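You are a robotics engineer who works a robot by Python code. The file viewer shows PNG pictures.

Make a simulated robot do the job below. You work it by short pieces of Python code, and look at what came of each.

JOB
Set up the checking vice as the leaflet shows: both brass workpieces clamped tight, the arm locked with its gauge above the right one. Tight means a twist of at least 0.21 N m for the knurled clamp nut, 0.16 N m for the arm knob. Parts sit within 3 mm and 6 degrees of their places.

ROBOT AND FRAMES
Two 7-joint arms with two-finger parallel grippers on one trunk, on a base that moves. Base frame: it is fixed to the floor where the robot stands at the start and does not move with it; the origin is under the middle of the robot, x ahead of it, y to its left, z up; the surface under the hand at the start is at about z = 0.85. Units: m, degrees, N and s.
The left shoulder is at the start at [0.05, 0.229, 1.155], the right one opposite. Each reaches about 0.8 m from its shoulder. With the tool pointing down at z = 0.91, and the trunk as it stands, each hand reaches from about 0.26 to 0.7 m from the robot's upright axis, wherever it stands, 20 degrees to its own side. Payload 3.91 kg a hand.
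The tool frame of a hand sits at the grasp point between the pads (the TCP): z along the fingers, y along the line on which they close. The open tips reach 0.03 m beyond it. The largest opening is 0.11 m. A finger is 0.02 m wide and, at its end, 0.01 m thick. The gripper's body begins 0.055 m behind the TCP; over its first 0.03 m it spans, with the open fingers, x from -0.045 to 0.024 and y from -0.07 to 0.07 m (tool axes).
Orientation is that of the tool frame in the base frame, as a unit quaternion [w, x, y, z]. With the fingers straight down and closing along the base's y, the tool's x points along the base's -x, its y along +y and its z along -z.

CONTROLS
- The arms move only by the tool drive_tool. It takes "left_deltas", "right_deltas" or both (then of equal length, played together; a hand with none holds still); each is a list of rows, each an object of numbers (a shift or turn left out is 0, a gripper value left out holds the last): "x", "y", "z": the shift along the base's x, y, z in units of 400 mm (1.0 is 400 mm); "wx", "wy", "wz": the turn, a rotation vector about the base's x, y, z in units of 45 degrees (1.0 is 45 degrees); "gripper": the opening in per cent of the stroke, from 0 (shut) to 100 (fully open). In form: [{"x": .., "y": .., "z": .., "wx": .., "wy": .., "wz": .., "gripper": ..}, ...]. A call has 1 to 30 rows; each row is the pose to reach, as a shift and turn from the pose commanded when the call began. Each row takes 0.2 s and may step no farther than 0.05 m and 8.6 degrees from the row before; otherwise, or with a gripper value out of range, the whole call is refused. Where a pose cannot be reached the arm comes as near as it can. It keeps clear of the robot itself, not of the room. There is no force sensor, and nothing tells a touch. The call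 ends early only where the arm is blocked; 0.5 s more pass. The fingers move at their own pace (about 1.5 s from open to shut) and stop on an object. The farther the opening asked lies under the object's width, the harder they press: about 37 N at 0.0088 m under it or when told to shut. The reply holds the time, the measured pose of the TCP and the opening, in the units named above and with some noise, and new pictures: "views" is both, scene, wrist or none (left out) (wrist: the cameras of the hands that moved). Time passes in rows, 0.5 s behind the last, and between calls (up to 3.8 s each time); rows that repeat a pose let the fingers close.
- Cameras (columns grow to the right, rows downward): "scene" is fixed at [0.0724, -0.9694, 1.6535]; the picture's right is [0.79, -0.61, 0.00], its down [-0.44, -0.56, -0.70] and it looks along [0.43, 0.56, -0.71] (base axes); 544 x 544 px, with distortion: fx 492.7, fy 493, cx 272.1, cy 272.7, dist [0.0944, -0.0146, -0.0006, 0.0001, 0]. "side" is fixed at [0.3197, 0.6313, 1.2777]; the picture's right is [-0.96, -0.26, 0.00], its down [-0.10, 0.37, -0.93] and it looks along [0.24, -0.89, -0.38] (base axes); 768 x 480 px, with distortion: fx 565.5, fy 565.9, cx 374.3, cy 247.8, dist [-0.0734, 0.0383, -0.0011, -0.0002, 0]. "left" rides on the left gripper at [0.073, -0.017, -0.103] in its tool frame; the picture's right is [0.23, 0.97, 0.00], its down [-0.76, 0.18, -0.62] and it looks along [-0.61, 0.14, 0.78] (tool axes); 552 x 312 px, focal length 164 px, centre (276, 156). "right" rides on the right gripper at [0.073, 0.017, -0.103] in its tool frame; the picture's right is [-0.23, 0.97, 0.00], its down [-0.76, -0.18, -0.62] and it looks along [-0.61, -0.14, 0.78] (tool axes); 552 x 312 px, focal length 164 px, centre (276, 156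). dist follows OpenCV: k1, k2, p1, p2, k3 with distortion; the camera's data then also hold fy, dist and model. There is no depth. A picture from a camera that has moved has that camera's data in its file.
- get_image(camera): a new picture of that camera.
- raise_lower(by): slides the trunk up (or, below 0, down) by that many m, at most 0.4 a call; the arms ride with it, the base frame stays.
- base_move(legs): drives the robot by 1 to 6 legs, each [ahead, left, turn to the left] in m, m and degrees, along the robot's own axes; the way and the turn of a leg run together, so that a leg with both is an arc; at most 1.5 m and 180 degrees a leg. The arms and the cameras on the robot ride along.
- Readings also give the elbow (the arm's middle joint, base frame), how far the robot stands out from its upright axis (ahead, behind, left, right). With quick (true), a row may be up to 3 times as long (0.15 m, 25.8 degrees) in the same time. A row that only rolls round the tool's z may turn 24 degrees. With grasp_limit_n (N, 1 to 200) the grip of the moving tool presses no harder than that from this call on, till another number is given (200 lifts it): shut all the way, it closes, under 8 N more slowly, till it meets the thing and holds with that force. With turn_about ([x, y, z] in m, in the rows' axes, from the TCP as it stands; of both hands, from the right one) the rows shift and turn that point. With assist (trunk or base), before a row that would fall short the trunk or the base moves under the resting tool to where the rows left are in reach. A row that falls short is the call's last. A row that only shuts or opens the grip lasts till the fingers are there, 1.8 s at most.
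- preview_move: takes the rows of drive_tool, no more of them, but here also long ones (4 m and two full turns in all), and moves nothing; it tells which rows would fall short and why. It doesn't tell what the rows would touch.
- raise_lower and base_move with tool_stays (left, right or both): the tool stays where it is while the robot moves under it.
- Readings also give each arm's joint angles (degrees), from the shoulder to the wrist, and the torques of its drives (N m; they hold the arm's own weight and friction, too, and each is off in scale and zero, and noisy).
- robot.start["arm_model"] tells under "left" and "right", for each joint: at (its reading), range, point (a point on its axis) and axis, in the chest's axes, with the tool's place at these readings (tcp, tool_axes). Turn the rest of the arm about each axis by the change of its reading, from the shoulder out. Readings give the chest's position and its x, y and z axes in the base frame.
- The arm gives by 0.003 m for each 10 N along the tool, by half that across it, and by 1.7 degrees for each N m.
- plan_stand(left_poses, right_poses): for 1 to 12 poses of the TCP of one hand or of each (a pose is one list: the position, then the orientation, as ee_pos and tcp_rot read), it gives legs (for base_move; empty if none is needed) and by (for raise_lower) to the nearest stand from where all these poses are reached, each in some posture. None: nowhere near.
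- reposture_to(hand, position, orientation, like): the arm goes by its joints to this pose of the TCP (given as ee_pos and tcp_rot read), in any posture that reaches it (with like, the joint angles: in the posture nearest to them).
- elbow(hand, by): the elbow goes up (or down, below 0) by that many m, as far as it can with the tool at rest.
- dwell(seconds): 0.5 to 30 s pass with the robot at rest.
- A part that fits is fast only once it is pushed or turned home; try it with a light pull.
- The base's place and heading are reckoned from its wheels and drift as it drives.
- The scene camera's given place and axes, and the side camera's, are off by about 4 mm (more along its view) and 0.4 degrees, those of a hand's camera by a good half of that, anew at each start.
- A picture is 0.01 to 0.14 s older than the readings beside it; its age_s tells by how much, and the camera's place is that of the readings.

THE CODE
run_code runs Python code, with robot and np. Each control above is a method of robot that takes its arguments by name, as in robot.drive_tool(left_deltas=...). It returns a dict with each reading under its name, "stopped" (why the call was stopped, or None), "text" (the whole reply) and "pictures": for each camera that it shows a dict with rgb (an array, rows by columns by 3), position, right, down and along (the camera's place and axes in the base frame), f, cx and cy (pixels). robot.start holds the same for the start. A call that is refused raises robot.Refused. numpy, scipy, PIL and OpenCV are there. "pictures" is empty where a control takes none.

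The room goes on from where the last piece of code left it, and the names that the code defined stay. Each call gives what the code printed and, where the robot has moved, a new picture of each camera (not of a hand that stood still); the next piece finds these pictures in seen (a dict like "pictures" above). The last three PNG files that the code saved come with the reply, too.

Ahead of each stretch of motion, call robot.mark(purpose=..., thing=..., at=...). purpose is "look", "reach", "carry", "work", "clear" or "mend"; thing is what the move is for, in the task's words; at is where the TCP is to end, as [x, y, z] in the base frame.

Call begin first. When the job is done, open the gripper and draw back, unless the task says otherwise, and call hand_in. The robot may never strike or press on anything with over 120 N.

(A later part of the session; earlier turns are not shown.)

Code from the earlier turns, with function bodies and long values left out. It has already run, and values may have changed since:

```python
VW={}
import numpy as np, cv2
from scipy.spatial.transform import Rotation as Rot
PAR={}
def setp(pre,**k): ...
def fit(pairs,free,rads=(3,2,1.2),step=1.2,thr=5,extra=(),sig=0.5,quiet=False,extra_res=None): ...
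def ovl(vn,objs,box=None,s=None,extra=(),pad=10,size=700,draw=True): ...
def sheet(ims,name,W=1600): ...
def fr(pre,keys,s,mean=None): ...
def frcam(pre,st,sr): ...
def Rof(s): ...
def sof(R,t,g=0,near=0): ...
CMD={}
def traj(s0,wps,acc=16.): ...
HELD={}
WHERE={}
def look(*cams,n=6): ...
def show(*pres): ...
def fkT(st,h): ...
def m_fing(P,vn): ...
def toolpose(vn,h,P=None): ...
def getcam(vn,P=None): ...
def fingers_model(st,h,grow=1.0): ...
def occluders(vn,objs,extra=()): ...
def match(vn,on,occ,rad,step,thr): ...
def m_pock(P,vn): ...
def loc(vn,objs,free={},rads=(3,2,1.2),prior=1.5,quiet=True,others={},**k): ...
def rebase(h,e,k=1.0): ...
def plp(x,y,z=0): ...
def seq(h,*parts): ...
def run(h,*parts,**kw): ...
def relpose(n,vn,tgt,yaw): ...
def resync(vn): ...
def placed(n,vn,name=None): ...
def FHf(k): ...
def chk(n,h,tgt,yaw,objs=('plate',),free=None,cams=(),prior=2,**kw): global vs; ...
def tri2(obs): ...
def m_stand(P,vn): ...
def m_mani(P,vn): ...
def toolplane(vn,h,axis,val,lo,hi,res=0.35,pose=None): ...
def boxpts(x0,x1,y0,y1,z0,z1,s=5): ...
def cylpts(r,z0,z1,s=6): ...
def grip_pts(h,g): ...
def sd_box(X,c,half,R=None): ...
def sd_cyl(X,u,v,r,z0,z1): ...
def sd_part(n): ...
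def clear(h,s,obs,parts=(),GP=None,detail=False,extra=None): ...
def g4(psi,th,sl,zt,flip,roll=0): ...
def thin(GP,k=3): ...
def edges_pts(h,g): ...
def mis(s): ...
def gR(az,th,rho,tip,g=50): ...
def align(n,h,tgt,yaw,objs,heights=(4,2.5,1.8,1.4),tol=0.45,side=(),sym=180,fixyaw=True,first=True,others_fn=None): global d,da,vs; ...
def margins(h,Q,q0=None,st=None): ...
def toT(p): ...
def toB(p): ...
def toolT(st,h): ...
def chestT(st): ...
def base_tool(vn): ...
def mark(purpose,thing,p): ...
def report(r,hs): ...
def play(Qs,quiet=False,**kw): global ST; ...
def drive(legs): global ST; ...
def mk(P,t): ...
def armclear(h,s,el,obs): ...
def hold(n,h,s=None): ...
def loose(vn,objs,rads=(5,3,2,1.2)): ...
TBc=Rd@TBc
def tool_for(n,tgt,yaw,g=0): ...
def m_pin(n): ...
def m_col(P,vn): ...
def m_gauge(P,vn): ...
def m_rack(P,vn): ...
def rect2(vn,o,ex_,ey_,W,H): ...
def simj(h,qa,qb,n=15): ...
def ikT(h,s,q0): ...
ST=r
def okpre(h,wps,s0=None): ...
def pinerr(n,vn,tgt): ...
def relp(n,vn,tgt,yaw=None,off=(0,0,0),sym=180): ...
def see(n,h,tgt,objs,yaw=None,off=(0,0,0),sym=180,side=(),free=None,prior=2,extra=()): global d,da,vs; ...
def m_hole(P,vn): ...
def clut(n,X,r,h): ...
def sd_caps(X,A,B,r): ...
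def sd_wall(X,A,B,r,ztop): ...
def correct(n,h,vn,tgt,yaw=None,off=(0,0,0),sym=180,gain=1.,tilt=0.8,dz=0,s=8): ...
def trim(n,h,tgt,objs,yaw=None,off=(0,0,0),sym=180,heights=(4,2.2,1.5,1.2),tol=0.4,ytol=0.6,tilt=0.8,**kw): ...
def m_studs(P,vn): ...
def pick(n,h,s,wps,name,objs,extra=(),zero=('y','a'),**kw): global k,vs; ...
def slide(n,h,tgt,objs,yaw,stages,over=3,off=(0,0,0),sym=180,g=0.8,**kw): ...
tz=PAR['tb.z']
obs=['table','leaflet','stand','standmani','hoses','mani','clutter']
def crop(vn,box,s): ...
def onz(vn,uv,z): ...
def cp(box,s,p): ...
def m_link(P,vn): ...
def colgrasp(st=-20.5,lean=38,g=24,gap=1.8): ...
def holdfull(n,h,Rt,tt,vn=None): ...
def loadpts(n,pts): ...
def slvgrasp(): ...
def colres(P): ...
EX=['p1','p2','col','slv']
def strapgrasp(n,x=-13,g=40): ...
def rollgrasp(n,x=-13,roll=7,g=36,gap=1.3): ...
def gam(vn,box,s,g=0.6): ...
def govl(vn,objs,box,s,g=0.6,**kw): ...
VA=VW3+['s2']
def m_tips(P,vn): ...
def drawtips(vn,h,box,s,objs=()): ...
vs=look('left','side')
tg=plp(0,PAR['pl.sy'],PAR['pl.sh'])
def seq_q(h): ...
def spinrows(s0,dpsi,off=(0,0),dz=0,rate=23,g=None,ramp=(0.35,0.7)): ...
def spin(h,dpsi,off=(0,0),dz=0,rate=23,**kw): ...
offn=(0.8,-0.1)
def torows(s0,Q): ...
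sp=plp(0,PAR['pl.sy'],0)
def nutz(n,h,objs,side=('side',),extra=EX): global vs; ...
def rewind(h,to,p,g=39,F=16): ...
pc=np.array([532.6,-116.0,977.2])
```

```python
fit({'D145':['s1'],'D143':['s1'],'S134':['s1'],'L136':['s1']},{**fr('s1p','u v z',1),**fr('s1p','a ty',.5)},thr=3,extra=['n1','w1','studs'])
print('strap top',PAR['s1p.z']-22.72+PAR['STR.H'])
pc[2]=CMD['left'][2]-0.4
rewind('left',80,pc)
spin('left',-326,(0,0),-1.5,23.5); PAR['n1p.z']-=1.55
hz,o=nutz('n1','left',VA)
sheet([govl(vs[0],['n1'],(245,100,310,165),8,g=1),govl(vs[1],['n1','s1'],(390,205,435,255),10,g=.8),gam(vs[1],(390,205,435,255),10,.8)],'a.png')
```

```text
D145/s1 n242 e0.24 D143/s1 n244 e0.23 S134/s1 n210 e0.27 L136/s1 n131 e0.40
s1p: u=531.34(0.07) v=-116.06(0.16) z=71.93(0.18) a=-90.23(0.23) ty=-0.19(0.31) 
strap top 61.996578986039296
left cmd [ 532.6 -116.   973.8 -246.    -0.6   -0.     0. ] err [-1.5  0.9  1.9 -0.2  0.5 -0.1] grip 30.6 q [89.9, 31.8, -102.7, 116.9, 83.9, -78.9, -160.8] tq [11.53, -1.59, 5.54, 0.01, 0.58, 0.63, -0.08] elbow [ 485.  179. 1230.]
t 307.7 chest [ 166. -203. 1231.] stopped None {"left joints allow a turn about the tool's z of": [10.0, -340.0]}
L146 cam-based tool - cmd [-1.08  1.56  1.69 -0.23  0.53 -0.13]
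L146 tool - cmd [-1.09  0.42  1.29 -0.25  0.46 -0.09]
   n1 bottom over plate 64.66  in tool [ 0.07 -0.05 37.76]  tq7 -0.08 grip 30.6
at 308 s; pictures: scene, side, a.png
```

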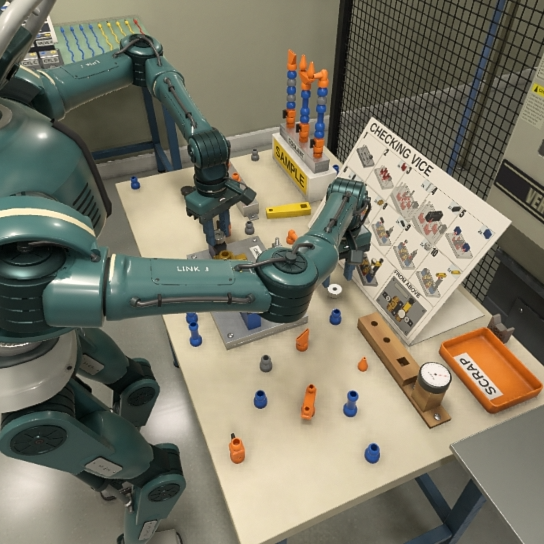

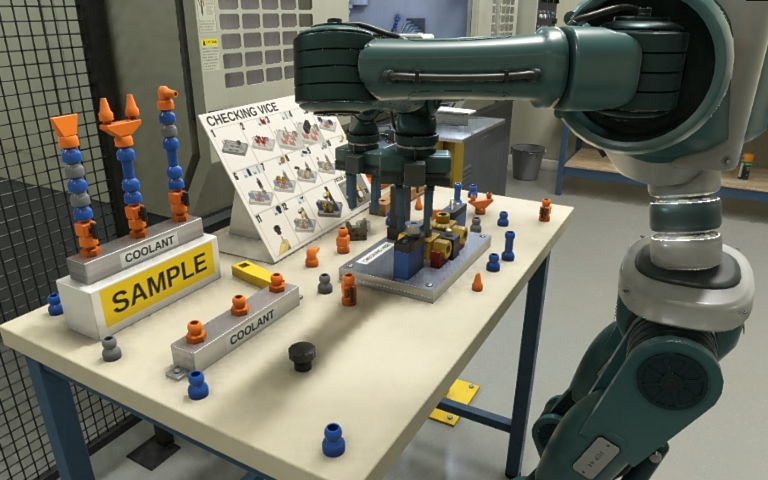

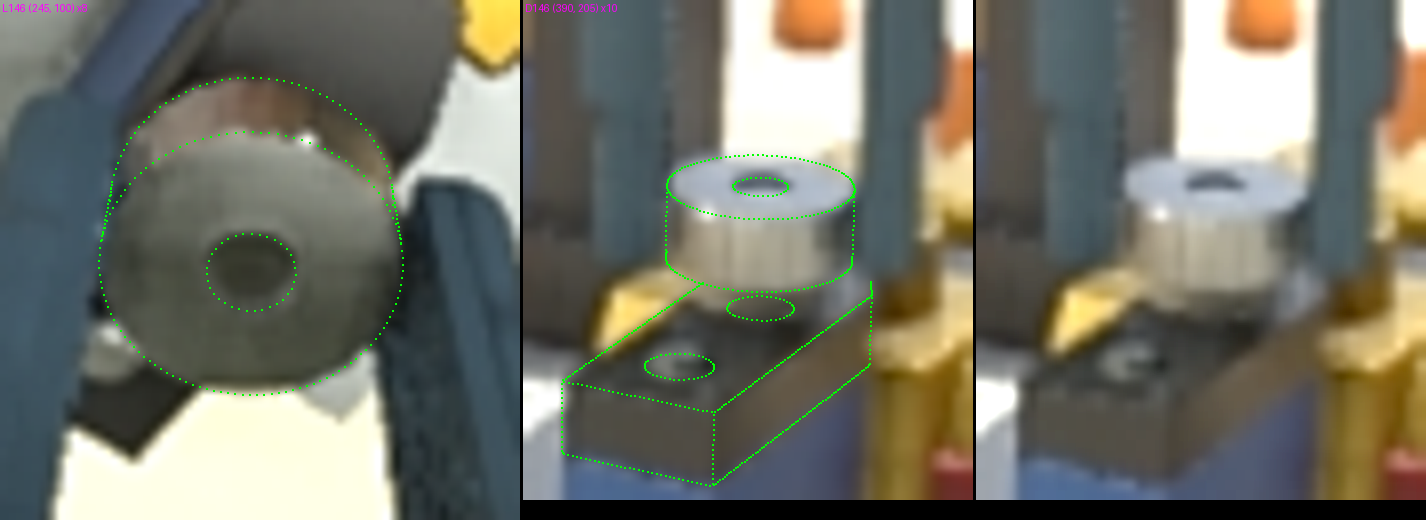

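```python
pc[2]=CMD['left'][2]+0.2
rewind('left',80,pc)
spin('left',-326,(0,0),-1.4,23.5); PAR['n1p.z']-=1.45
hz,o=nutz('n1','left',VA)
sheet([govl(vs[0],['n1'],(245,100,310,165),8,g=1),govl(vs[1],['n1','s1'],(390,205,435,255),10,g=.8),gam(vs[1],(390,205,435,255),10,.8)],'a.png')
```

```text
left cmd [ 532.6 -116.   972.6 -246.    -0.6   -0.     0. ] err [-1.6  1.5  1.5 -0.   0.7 -0. ] grip 31.7 q [89.5, 31.9, -102.8, 116.8, 83.5, -78.5, -160.8] tq [12.31, -0.6, 4.97, -0.73, 0.45, 0.14, -0.04] elbow [ 487.  175. 1226.]
t 316.1 chest [ 166. -202. 1234.] stopped None {"left joints allow a turn about the tool's z of": [10.0, -340.0]}
L147 cam-based tool - cmd [-1.07  1.23  1.14 -0.14  0.79 -0.01]
L147 tool - cmd [-0.86  0.17  1.18  0.61  0.63 -0.03]
   n1 bottom over plate 63.43  in tool [-0.37  0.01 37.67]  tq7 -0.04 grip 31.7
at 316 s; pictures: scene, side, a.png
```

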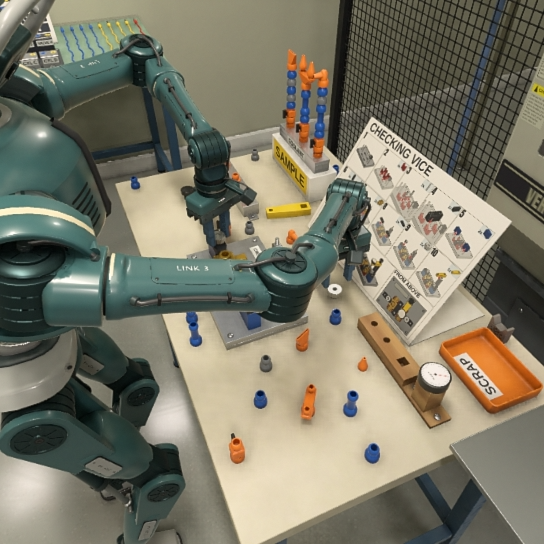

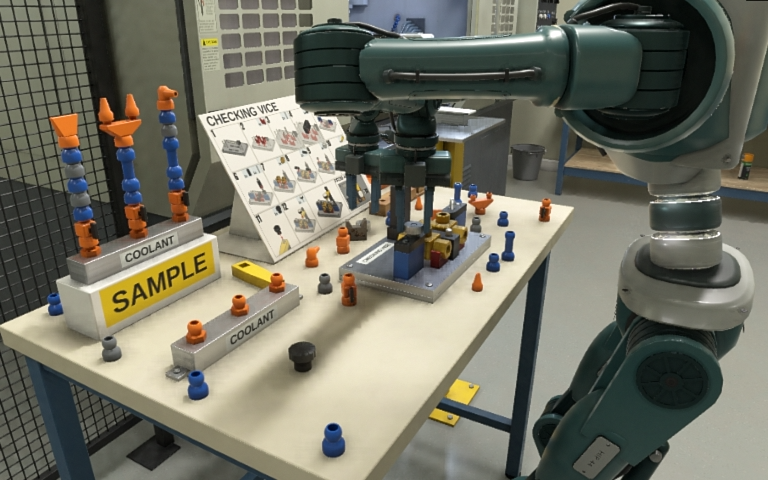

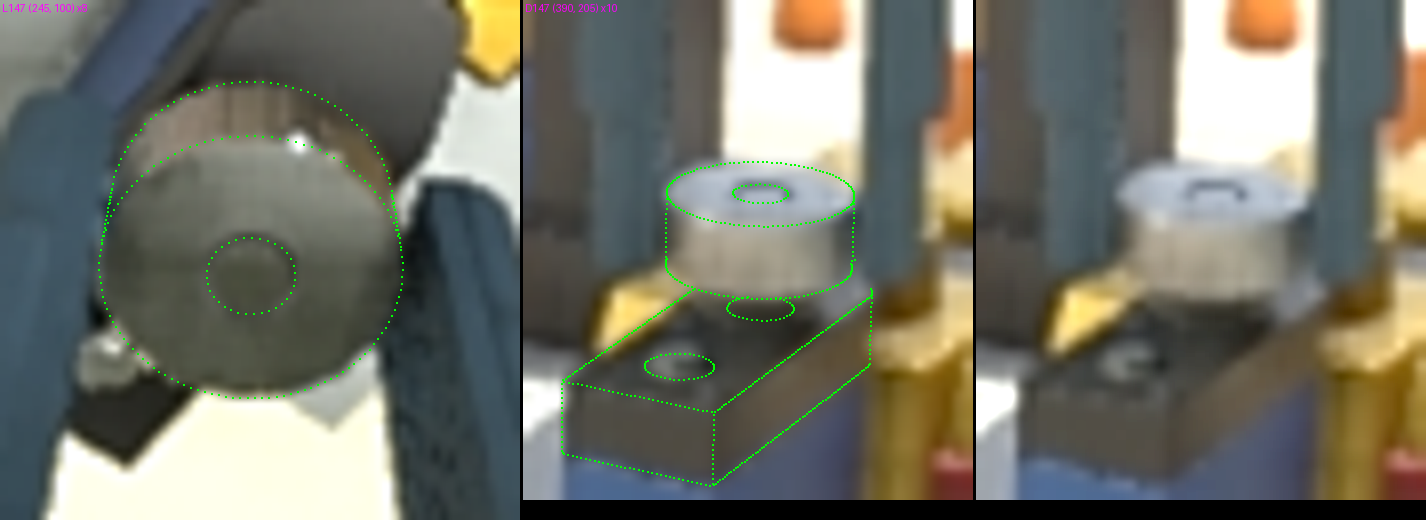

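```python
def yawerr(h):
    return (sof(*toolT(ST,h),0,CMD[h][3])[3]-CMD[h][3])
def tq7(h,n=6):
    return ST[h+'_joint torques'][6]
pc[2]=CMD['left'][2]+0.2
rewind('left',80,pc,g=40)
print('start',tq7('left'),round(yawerr('left'),2),ST['left_grip_width'])
for dps in (-140,-62,-62,-62):
    spin('left',dps,(0,0),dps/326*1.3,23.5,quiet=True)
    print(round(CMD['left'][3]),'tq7',tq7('left'),'yawerr',round(yawerr('left'),2),'grip',ST['left_grip_width'],ST['left_joint torques'])
    if tq7('left')<-0.15: break
PAR['n1p.z']-=1.0
hz,o=nutz('n1','left',VA)
sheet([govl(vs[0],['n1'],(245,100,310,165),8,g=1),govl(vs[1],['n1','s1'],(390,205,435,255),10,g=.8),gam(vs[1],(390,205,435,255),10,.8)],'a.png')
```

```text
start -0.05 0.16 0.031
-60 tq7 -0.21 yawerr 0.09 grip 0.0312 [12.25, -1.29, 5.37, 0.34, 0.67, 0.49, -0.21]
L148 cam-based tool - cmd [-1.06  2.76  0.17 -0.05  0.56  0.17]
L148 tool - cmd [-1.36  1.27  1.49  0.22  0.69  0.22]
   n1 bottom over plate 63.11  in tool [-0.89 -0.18 37.95]  tq7 -0.21 grip 31.2
at 323 s; pictures: scene, left, side, a.png
```

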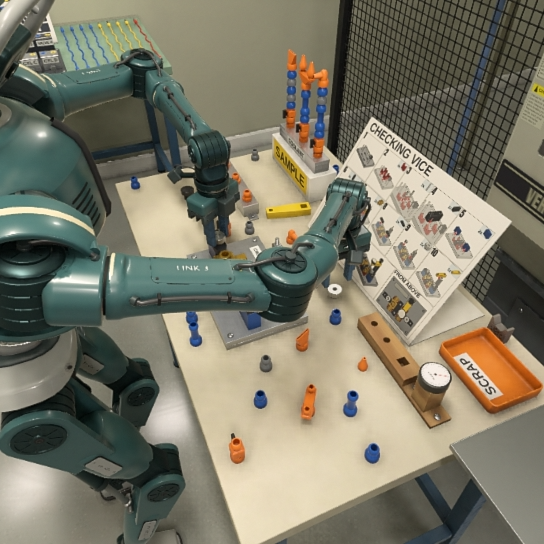

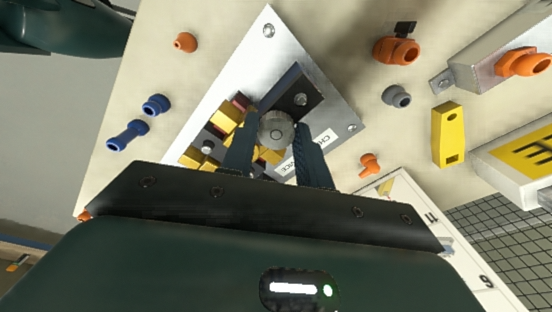

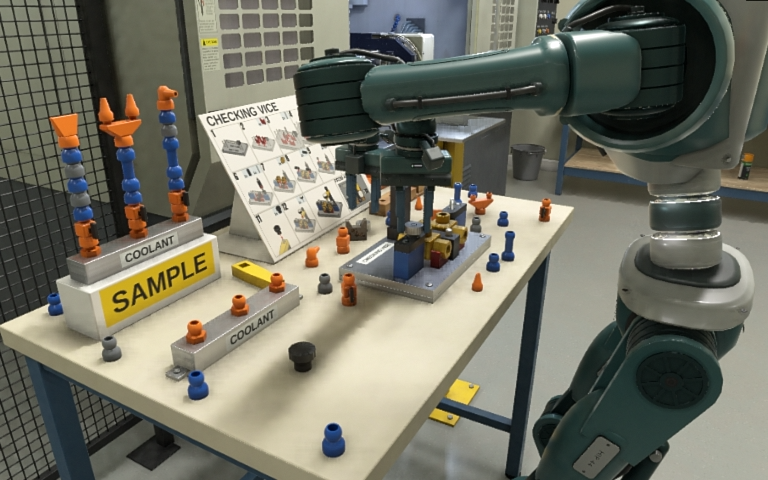

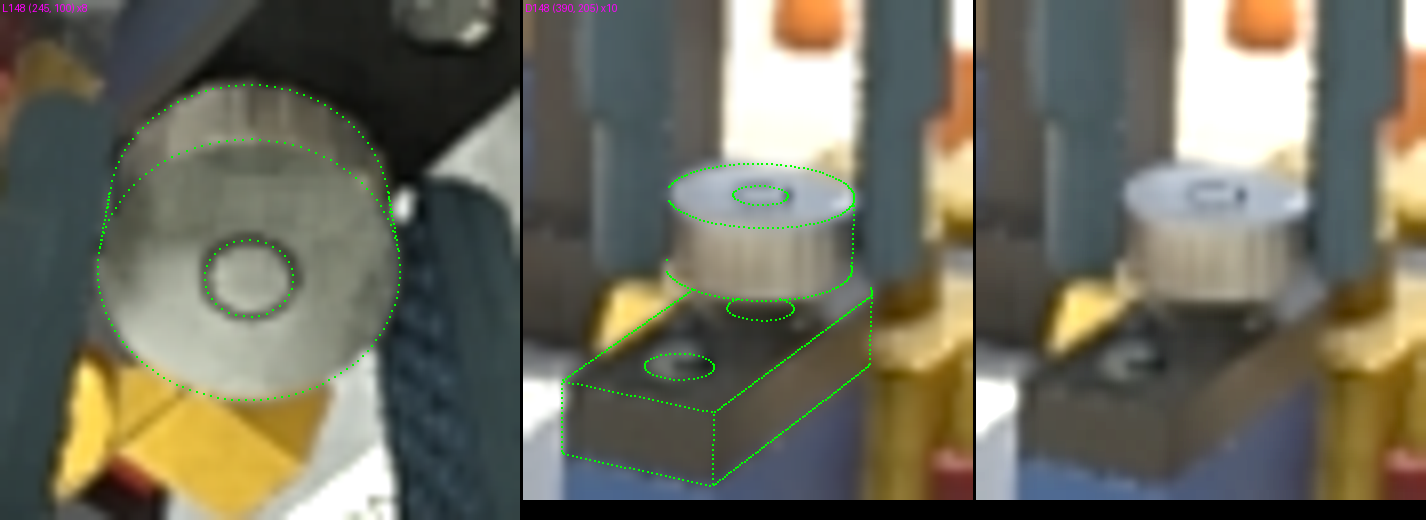

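```python
log=[]; ims=[gam(vs[0],(250,105,305,160),6,.8)]
for i in range(3):
    spin('left',-12,(0,0),0,12,quiet=True,grasp_limit_n=200)
    v_=look('left')[0]; ims.append(gam(v_,(250,105,305,160),6,.8))
    tqs=[ST['left_joint torques'][6]]
    print(round(CMD['left'][3]),'tq7',tqs,'yawerr',round(yawerr('left'),2),'grip',ST['left_grip_width'],ST['left_joint torques'])
    if tq7('left')<-0.42: break
sheet(ims,'a.png')
r_=robot.get_image(camera='left'); print([k_ for k_ in r_ if k_!='pictures'], r_.get('left_joint torques'))
```

```text
L149 cam-based tool - cmd [-0.61  2.22  0.78  0.26  0.67  0.06]
-72 tq7 [-0.37] yawerr 0.52 grip 0.0308 [12.41, -1.16, 5.47, 0.51, 0.62, 0.52, -0.37]
L150 cam-based tool - cmd [-1.24  0.64  1.24  0.75  0.59  0.13]
-84 tq7 [-0.44] yawerr 0.77 grip 0.0312 [11.89, 0.03, 5.19, 1.13, 0.6, 0.09, -0.44]
['stopped', 'text', 'taken'] None
at 325 s; pictures: scene, left, side, a.png
```

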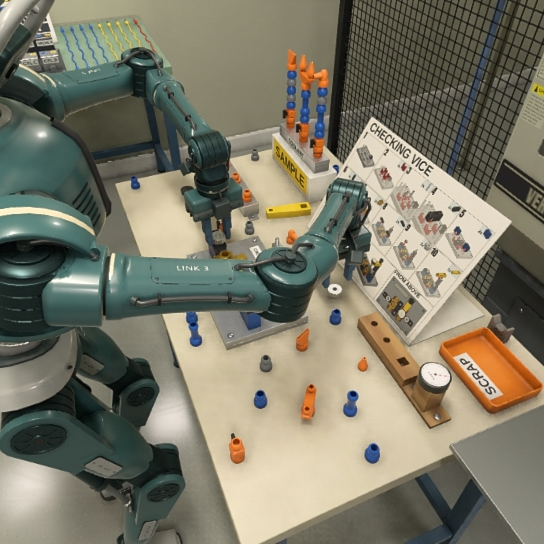

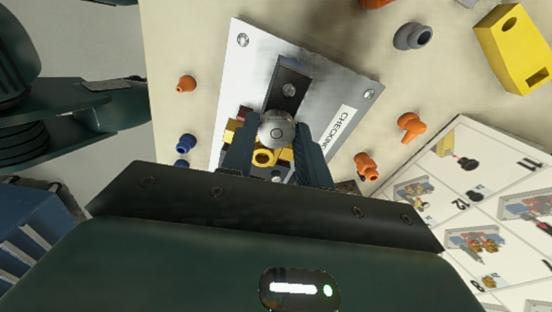

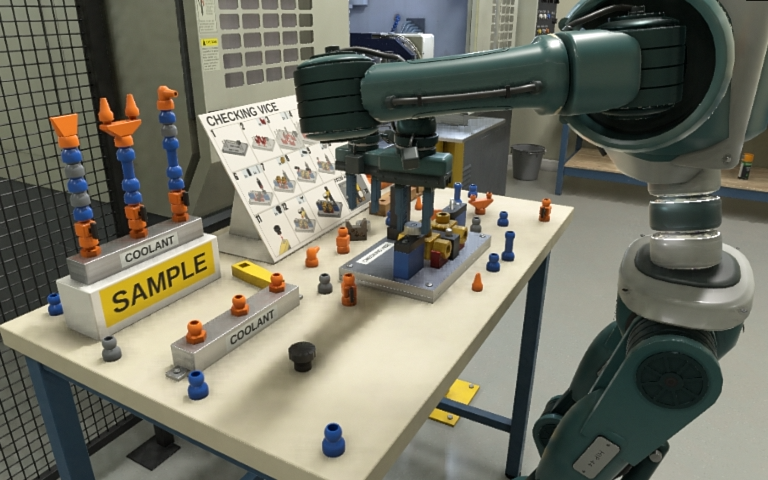

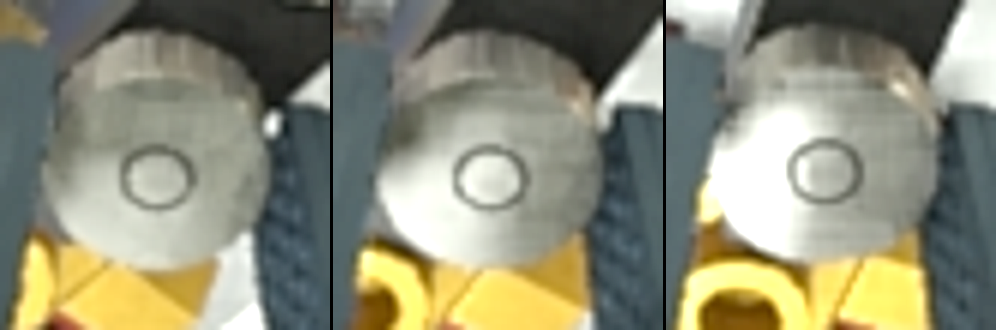

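```python
vr=look('right','scene')
PAR['n2.v']+=4
loc(vr[0],['plate','b2','slv','n2'],fr('n2','u v',2),extra=['col'],others={vr[1]:['n2']}); show('n2')
show('arm'); show('AR')
for v_ in ['L121','L148','R99','D141','S109']: pass
sheet([govl(vr[0],['n2'],(245,85,305,145),8,g=1),ovl(vr[1],['n2'],size=400),ovl('L148',['arm'],size=600),ovl('R99',['arm'],size=600),ovl('D141',['arm'],size=600),ovl('S109',['arm'],size=600)],'a.png')
```

```text
R151 cam-based tool - cmd [ 1.44  2.09  0.95  0.01  0.11 -0.1 ]
R151 tool - cmd [-0.25  3.08 -1.97  0.35  0.14  0.18]
n2: u=733.52 v=-287.72
arm: u=803.69 v=7.34 a=167.53
AR: x0=15.73 x1=25.00 x2=99.61 w0=32.62 w1=22.62 H=19.16 q=15.93 d=87.94 r=4.64
at 325 s; pictures: a.png
```

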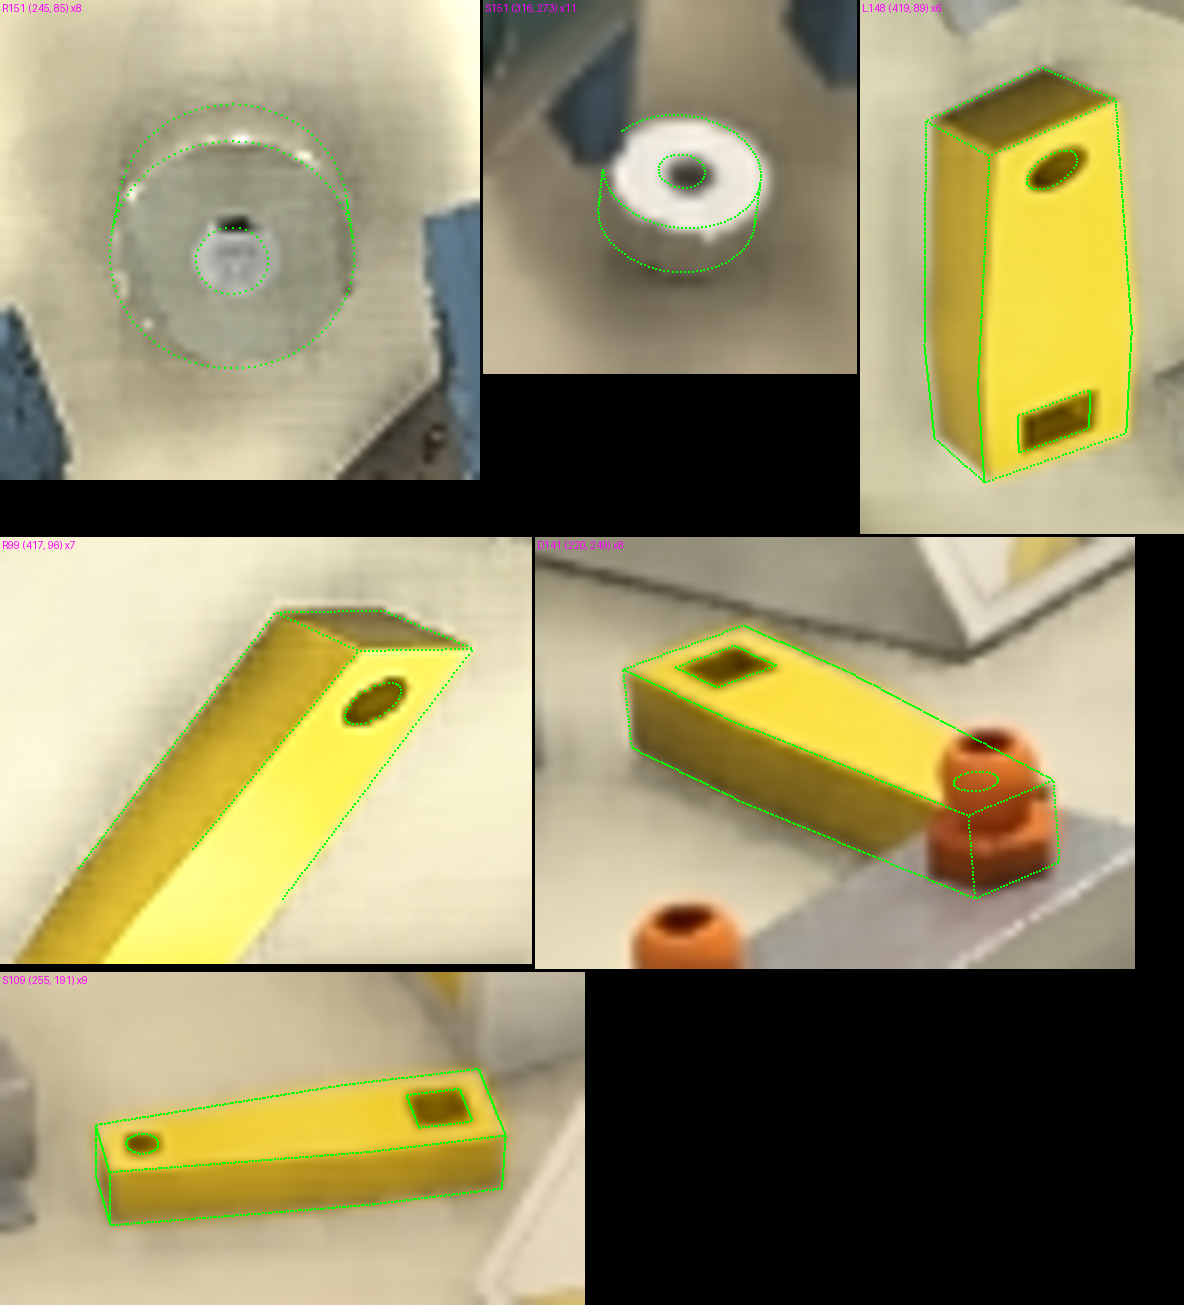

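```python
PAR['n2.u']+=0.3; PAR['n2.v']-=1.0
def armgrasp(x=21,g=46):
    a=PAR['arm.a']; return np.array([PAR['arm.u']+x*np.cos(np.radians(a)),PAR['arm.v']+x*np.sin(np.radians(a)),tz+2+30,a-180,0,0,g])
ag=armgrasp(); print(ag,clear('left',ag,obs,detail=4))
c=CMD['left'].copy(); c[6]=42
wl=[dict(z=1012,s=22,r=14),dict(u=650,v=-40,z=1015,a=-50,r=50),dict(u=ag[0]-15,v=ag[1]+3,z=975,a=ag[3],g=46,r=20),dict(u=ag[0],v=ag[1],z=930)]
n2g=np.array([PAR['n2.u']-0.3,PAR['n2.v']-1.8,tz+37.8,90,0,0,44])
wr=[dict(u=n2g[0],v=n2g[1],z=n2g[2]+14,s=14,vc=10),dict(z=n2g[2],s=10)]
Q=traj(c,wl); print(len(Q),[clear('left',s,obs+['studs','col'],detail=1)[0] for s in Q[::2]]); print(clear('right',n2g,['clutter','col','leaflet','link','rack'],detail=4))
if okpre('left',wl) and okpre('left',wl+[dict(z=ag[2])]) and okpre('right',wr):
    mark('clear','knurled clamp nut',c[:3]+[0,0,40])
    run('left',dict(g=42),quiet=True)
    mark('reach','second knurled clamp nut',n2g)
    Qr=traj(CMD['right'],wr); Ql=traj(CMD['left'],wl); Qr=np.r_[np.repeat(CMD['right'][None],len(Ql)-len(Qr),0),Qr]
    play({'left':Ql,'right':Qr})
    vs=look('right','left','side','scene')
    loc(vs[0],['plate','n2'],fr('n2','u v',1),extra=['col','slv'],others={vs[3]:['n2'],'S109':['n2'],'R89':['n2']}); show('n2')
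    R,t=toolpose(vs[0],'right'); print(t-[PAR['n2.u'],PAR['n2.v'],tz+30])
    sheet([drawtips(vs[0],'right',(220,95,335,170),7,['n2']),drawtips(vs[3],'right',(305,255,365,315),10,['n2']),govl(vs[2],['n1','s1'],(390,205,435,255),10,g=.8),ovl('S109',['n2'],size=400)],'a.png')
```

```text
[783.188   11.8771 881.9579 -12.4724   0.       0.      46.    ] [(('fing', 'table'), 2.0), (('body', 'stand'), 11.0), (('body', 'standmani'), 21.5), (('body', 'leaflet'), 22.8)]
15 [(('fing', 'studs'), 15.1), (('fing', 'studs'), 26.8), (('fing', 'studs'), 41.0), (('fing', 'clutter'), 87.3), (('fing', 'mani'), 81.8), (('wrist', 'hoses'), 58.6), (('wrist', 'hoses'), 24.9), (('wrist', 'hoses'), 23.4)]
[(('fing', 'clutter'), 19.2), (('fing', 'link'), 42.4), (('body', 'col'), 47.2), (('body', 'clutter'), 49.0)]
preview: every row is in reach | my margin 27 err 0.0 end q [ 79.  20. -91.  45.  86. -79.  13.]
preview: every row is in reach | my margin 27 err 0.0 end q [ 74.  17. -89.  38.  83. -75.   9.]
preview: every row is in reach | my margin 35 err 0.0 end q [ 73.  14. -90.  56.  79. -78. -46.]
left cmd [783.2  11.9 930.  -12.5  -0.6  -0.   46. ] err [-3.   2.   0.   0.2  0.7 -0.1] grip 46.0 q [79.7, 20.7, -92.3, 45.7, 87.3, -79.0, 12.6] tq [17.37, 0.93, 3.82, -0.7, 0.3, 0.12, 0.05] elbow [ 507.  119. 1181.]
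right cmd [ 733.5 -290.5  887.8   90.     0.     0.    44. ] err [-0.3  1.1  0.7  0.   0.   0. ] grip 43.7 q [73.3, 13.3, -90.0, 56.1, 78.5, -77.8, -45.7] tq [16.28, 0.09, 5.21, 1.16, -0.01, 0.01, -0.04] elbow [ 512. -483. 1143.]
t 328.8 chest [ 165. -202. 1233.] stopped None {"left joints allow a turn about the tool's z of": [180.0, -160.0], "right joints allow a turn about the tool's z of": [220.0, -120.0]}
R152 cam-based tool - cmd [-0.61  0.79  0.81  0.01  0.13 -0.  ]
L152 cam-based tool - cmd [-2.33  1.89  0.51 -0.04  0.63  0.14]
R152 tool - cmd [ 0.07 -0.45  0.14 -0.04 -0.03  0.16]
n2: u=734.32 v=-289.60
[-0.7395 -1.3752  7.9424]
at 329 s; pictures: scene, right, left, side, a.png
```

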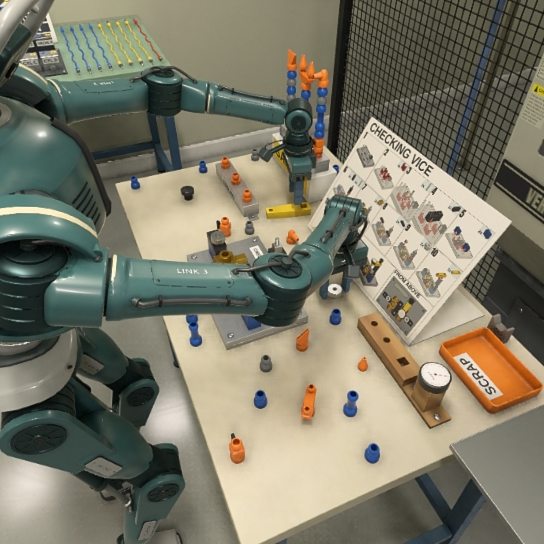

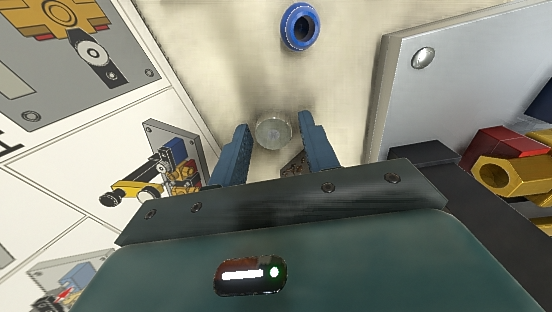

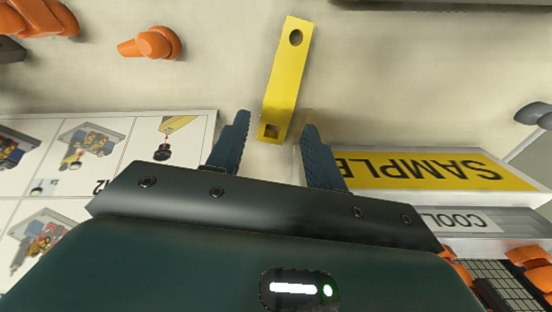

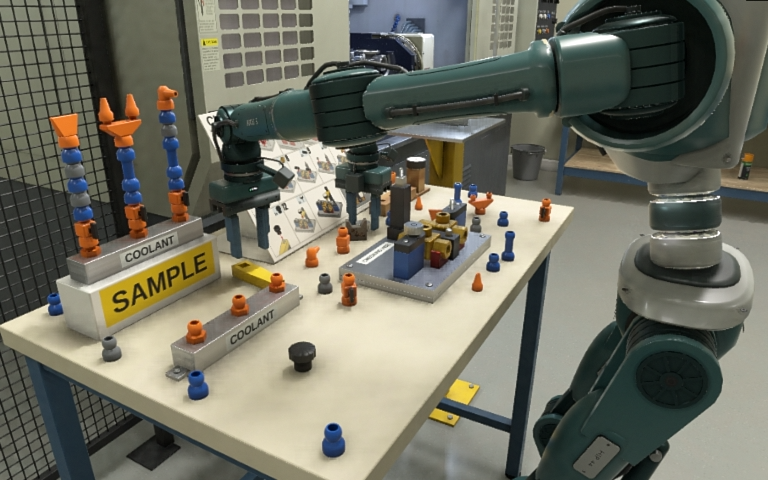

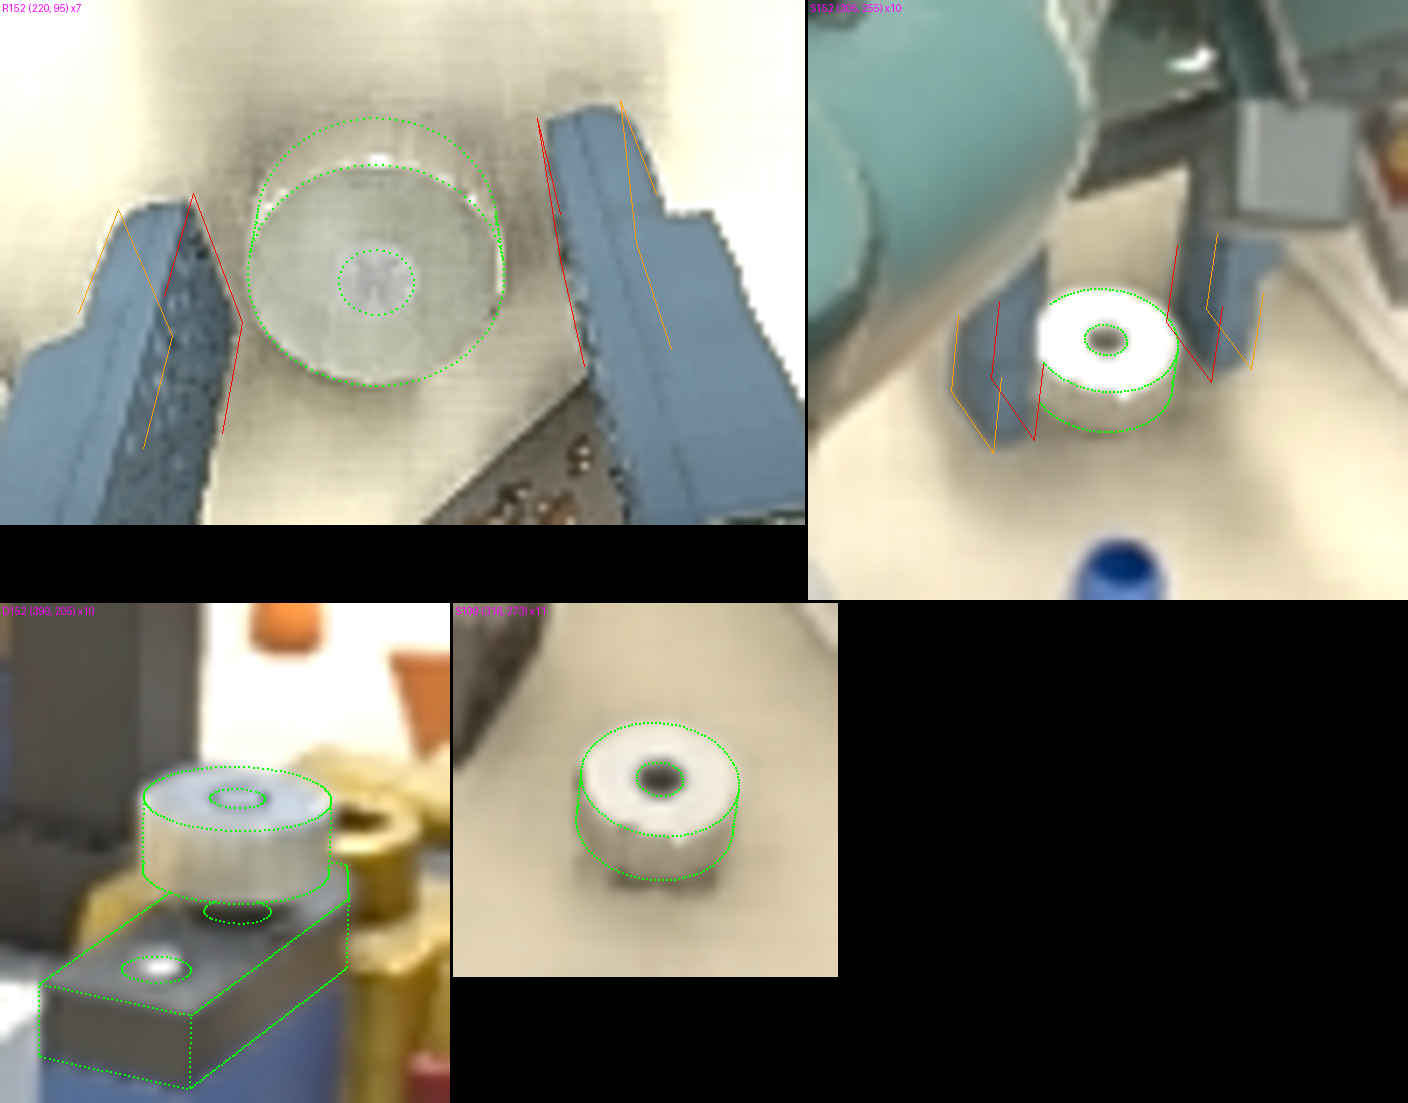

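```python
vL152=vs[1]
run('right',[dict(du=0.6,dv=1.1,dz=-0.2,s=4)],dict(g=0,n=2))
vs=look('right','scene'); vgn=vs[0]
fit({vs[0]:['n2','plate'],vs[1]:['n2']},{**frcam(vs[0],1.5,.1),**fr('n2','u v',.5)},extra=['col','slv'])
R,t=toolpose(vs[0],'right'); PAR['n2.a']=90; k=holdfull('n2','right',R,t); show(k); resync(vs[0])
tg=plp(0,-PAR['pl.sy'],PAR['pl.sh'])
c0=CMD['right'][3]; CMD['right'][3]=245; st_=tool_for('n2',tg+[0,0,10],245); CMD['right'][3]=c0; st_[4:6]=[-0.1,-0.1]; print(st_,CMD['right'])
wps=[dict(z=985,du=-10,dv=-14,da=12,s=30,r=30),dict(u=625,v=-335,z=1022,a=175,r=50,s=46),dict(u=st_[0],v=st_[1],z=st_[2]+7,a=st_[3],ty=st_[4],tx=st_[5],r=6,s=46),dict(z=st_[2],s=10)]
lp=loadpts('n2',cylpts(16,0,19))
Q=traj(CMD['right'],wps); cl=[clear('right',s,['clutter','studs','col','leaflet'],extra=lp,detail=1)[0] for s in Q]; print(len(Q),cl[::2])
VA1=VA+['n1']
if min(c_[1] for c_ in cl)>6 and okpre('right',wps):
    mark('carry','second knurled clamp nut',st_[:3]-[0,0,22])
    run('right',wps)
    see('n2','right',tg,VA1,side=('side','scene'),extra=EX)
    sheet([govl(vgn,['n2'],(240,100,305,165),8,g=1),govl(vs[0],['n2'],(240,100,305,165),8,g=1),govl(vs[1],['n2','studs'],(435,175,480,225),10,g=.8),ovl(vs[0],VA1,box=(150,0,420,190),extra=['p1','p2','n2'],s=3)],'a.png')
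```

```text
right cmd [ 734.1 -289.4  887.6   90.     0.     0.     0. ] err [-1.2  0.7  0.9  0.   0.   0. ] grip 30.9 q [73.3, 13.0, -89.9, 55.7, 78.5, -77.9, -45.8] tq [16.55, -0.38, 5.13, 0.98, 0.01, 0.08, -0.03] elbow [ 509. -478. 1147.]
t 329.7 chest [ 165. -202. 1233.] stopped None {"right joints allow a turn about the tool's z of": [220.0, -120.0]}
R153 cam-based tool - cmd [-0.99  0.43  0.93  0.1   0.02 -0.02]
R153/n2 n142 e0.51 R153/plate n265 e0.23 S153/n2 n108 e0.43
R153: tx=1.20(0.11) ty=-1.38(0.11) tz=0.41(0.19) rx=0.06(0.08) ry=-0.05(0.06) rz=-0.02(0.05) 
n2: u=734.44(0.15) v=-289.68(0.14) 
hn2_153: x=-0.66 y=-0.08 z=38.94 ty=0.03 tx=-0.07 a=-0.08
[ 531.493  -280.7813 1003.253   245.0818   -0.1      -0.1       0.    ] [ 734.3203 -290.3717  888.902    90.        0.        0.        0.    ]
24 [(('load', 'clutter'), 15.4), (('load', 'clutter'), 28.9), (('body', 'col'), 59.5), (('body', 'col'), 62.5), (('body', 'col'), 60.8), (('load', 'col'), 59.7), (('load', 'col'), 63.9), (('load', 'col'), 57.9), (('load', 'col'), 48.0), (('load', 'studs'), 29.1), (('load', 'studs'), 17.6), (('load', 'studs'), 18.4)]
preview: every row is in reach | my margin 13 err 0.0 end q [  93.   32. -101.  117.   88.  -81. -159.]
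right cmd [ 531.5 -280.8 1003.3  245.1   -0.1   -0.1    0. ] err [-1.6  1.5 -0.7  0.   0.2 -0. ] grip 0.0 q [83.7, 32.2, -91.5, 117.5, 83.2, -88.1, -159.3] tq [11.78, 1.13, 6.07, 1.07, 0.01, 0.07, 0.03] elbow [ 488. -578. 1204.]
t 334.9 chest [ 165. -202. 1234.] stopped None {"right joints allow a turn about the tool's z of": [330.0, -10.0]}
R154 cam-based tool - cmd [-1.25  1.27 -0.55  0.09  0.21 -0.05]
R154 tool - cmd [-1.49  0.81  0.28 -0.07 -0.1   0.36]
   n2 minus target [-1.34  0.61 10.29] yaw 0 up axis [-0.23  0.29]
at 335 s; pictures: scene, right, side, a.png
```

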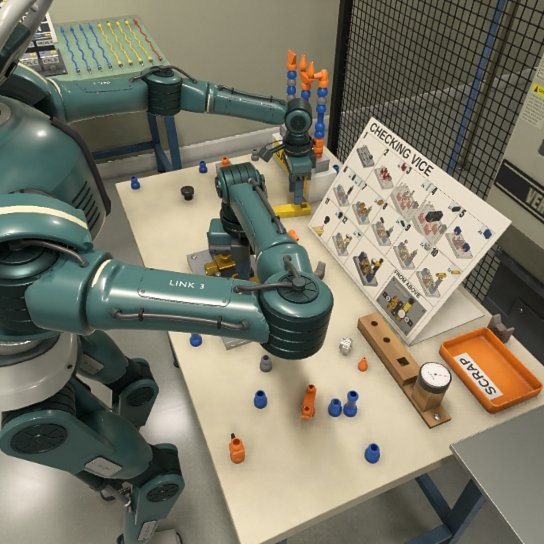

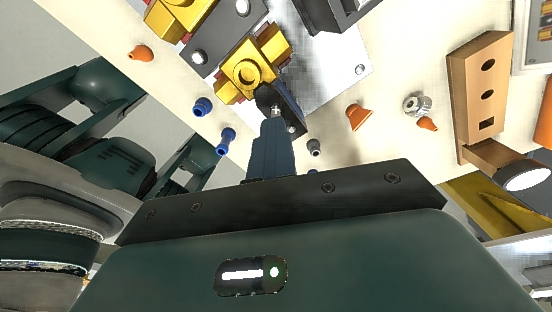

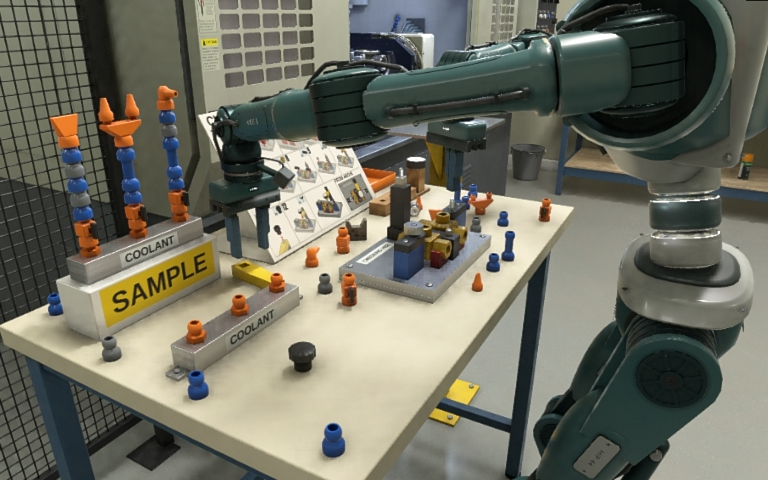

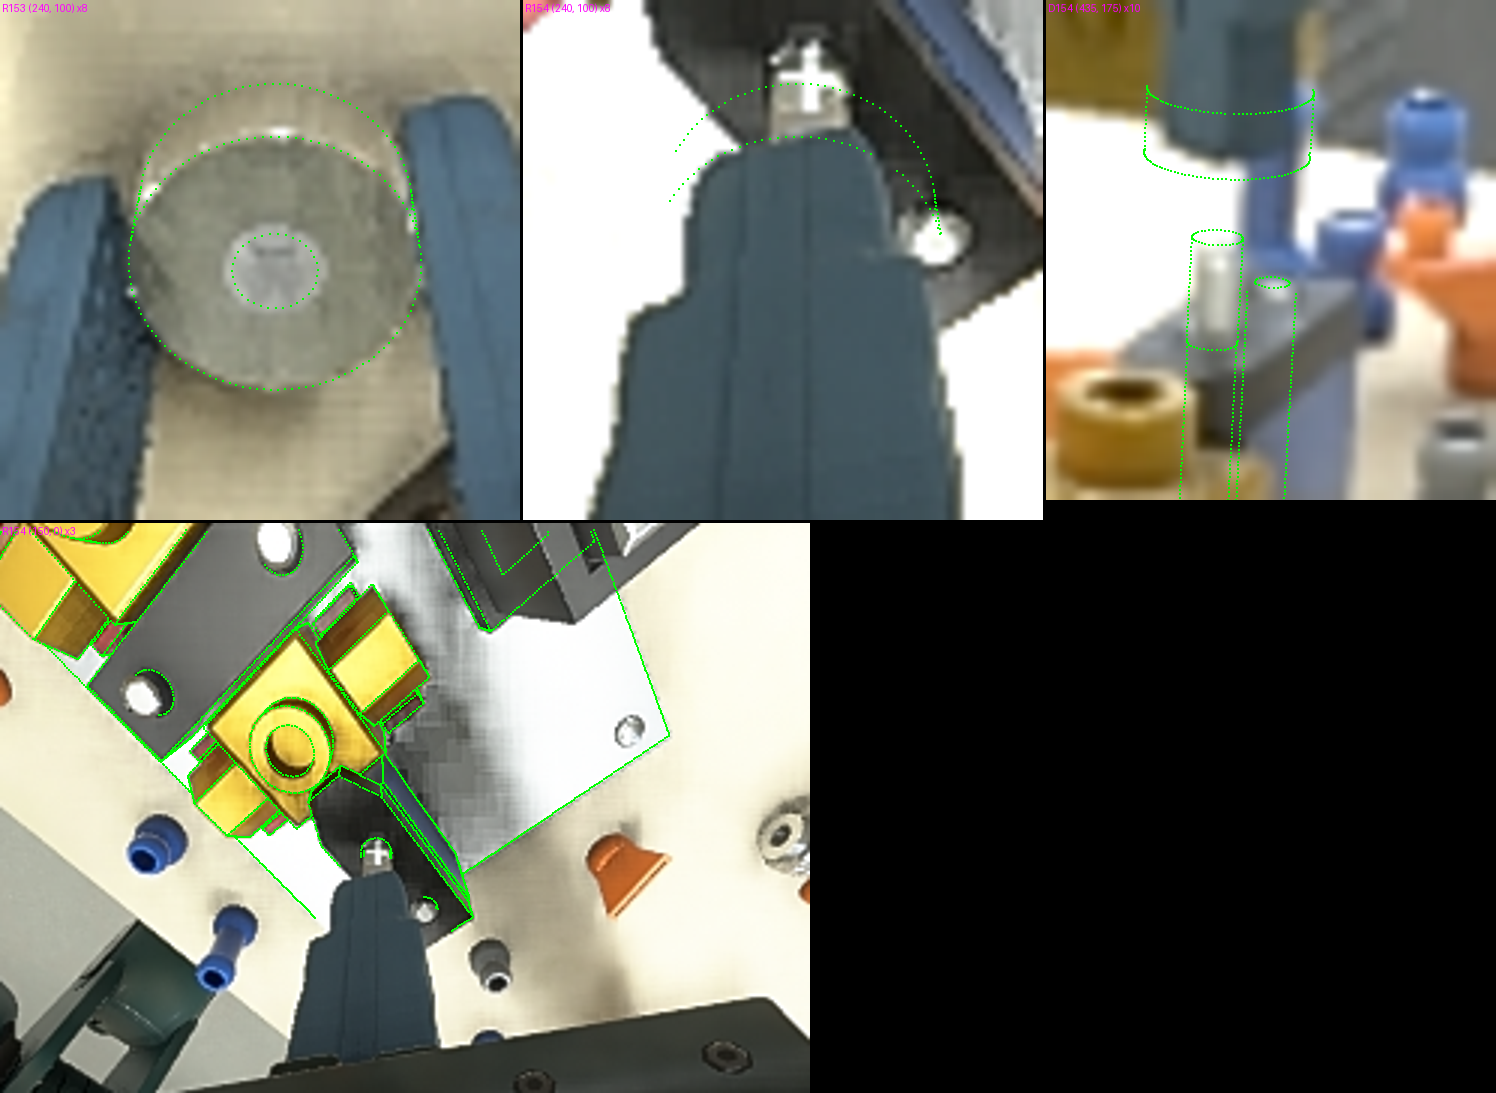

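```python
HELD.pop('n2',None)
for v_ in ('R154','D154','S154'): VW[v_]['held']={}
vs=look('right','scene','side',n=10)
loc(vs[0],VA1+['rack'],{},extra=EX)
dif=np.abs(VW[vs[1]]['rgb'].astype(float)-VW['S109']['rgb']).max(2)
sheet([crop(vs[0],(385,80,455,145),10),crop(vs[1],(325,328,375,378),12),crop(vs[1],(230,330,400,480),4),crop('S109',(230,330,400,480),4)],'a.png')
print(ST['text'][:200])
```

```text
R155 cam-based tool - cmd [-1.25  1.27 -0.55  0.09  0.21 -0.05]
R155 tool - cmd [-1.26  0.12 -0.74 -0.01  0.24  0.03]
clock: 334.9
left_ee_pos: [0.766, -0.1701, 0.9301]
left_tcp_rot: [0.0, 0.221, 0.975, 0.0]
left_grip_width: 0.046
left_joint angles: [79.6, 20.8, -92.4, 45.8, 87.2, -78.8, 12.7]
left_joint torques: [18
at 335 s; pictures: a.png
```

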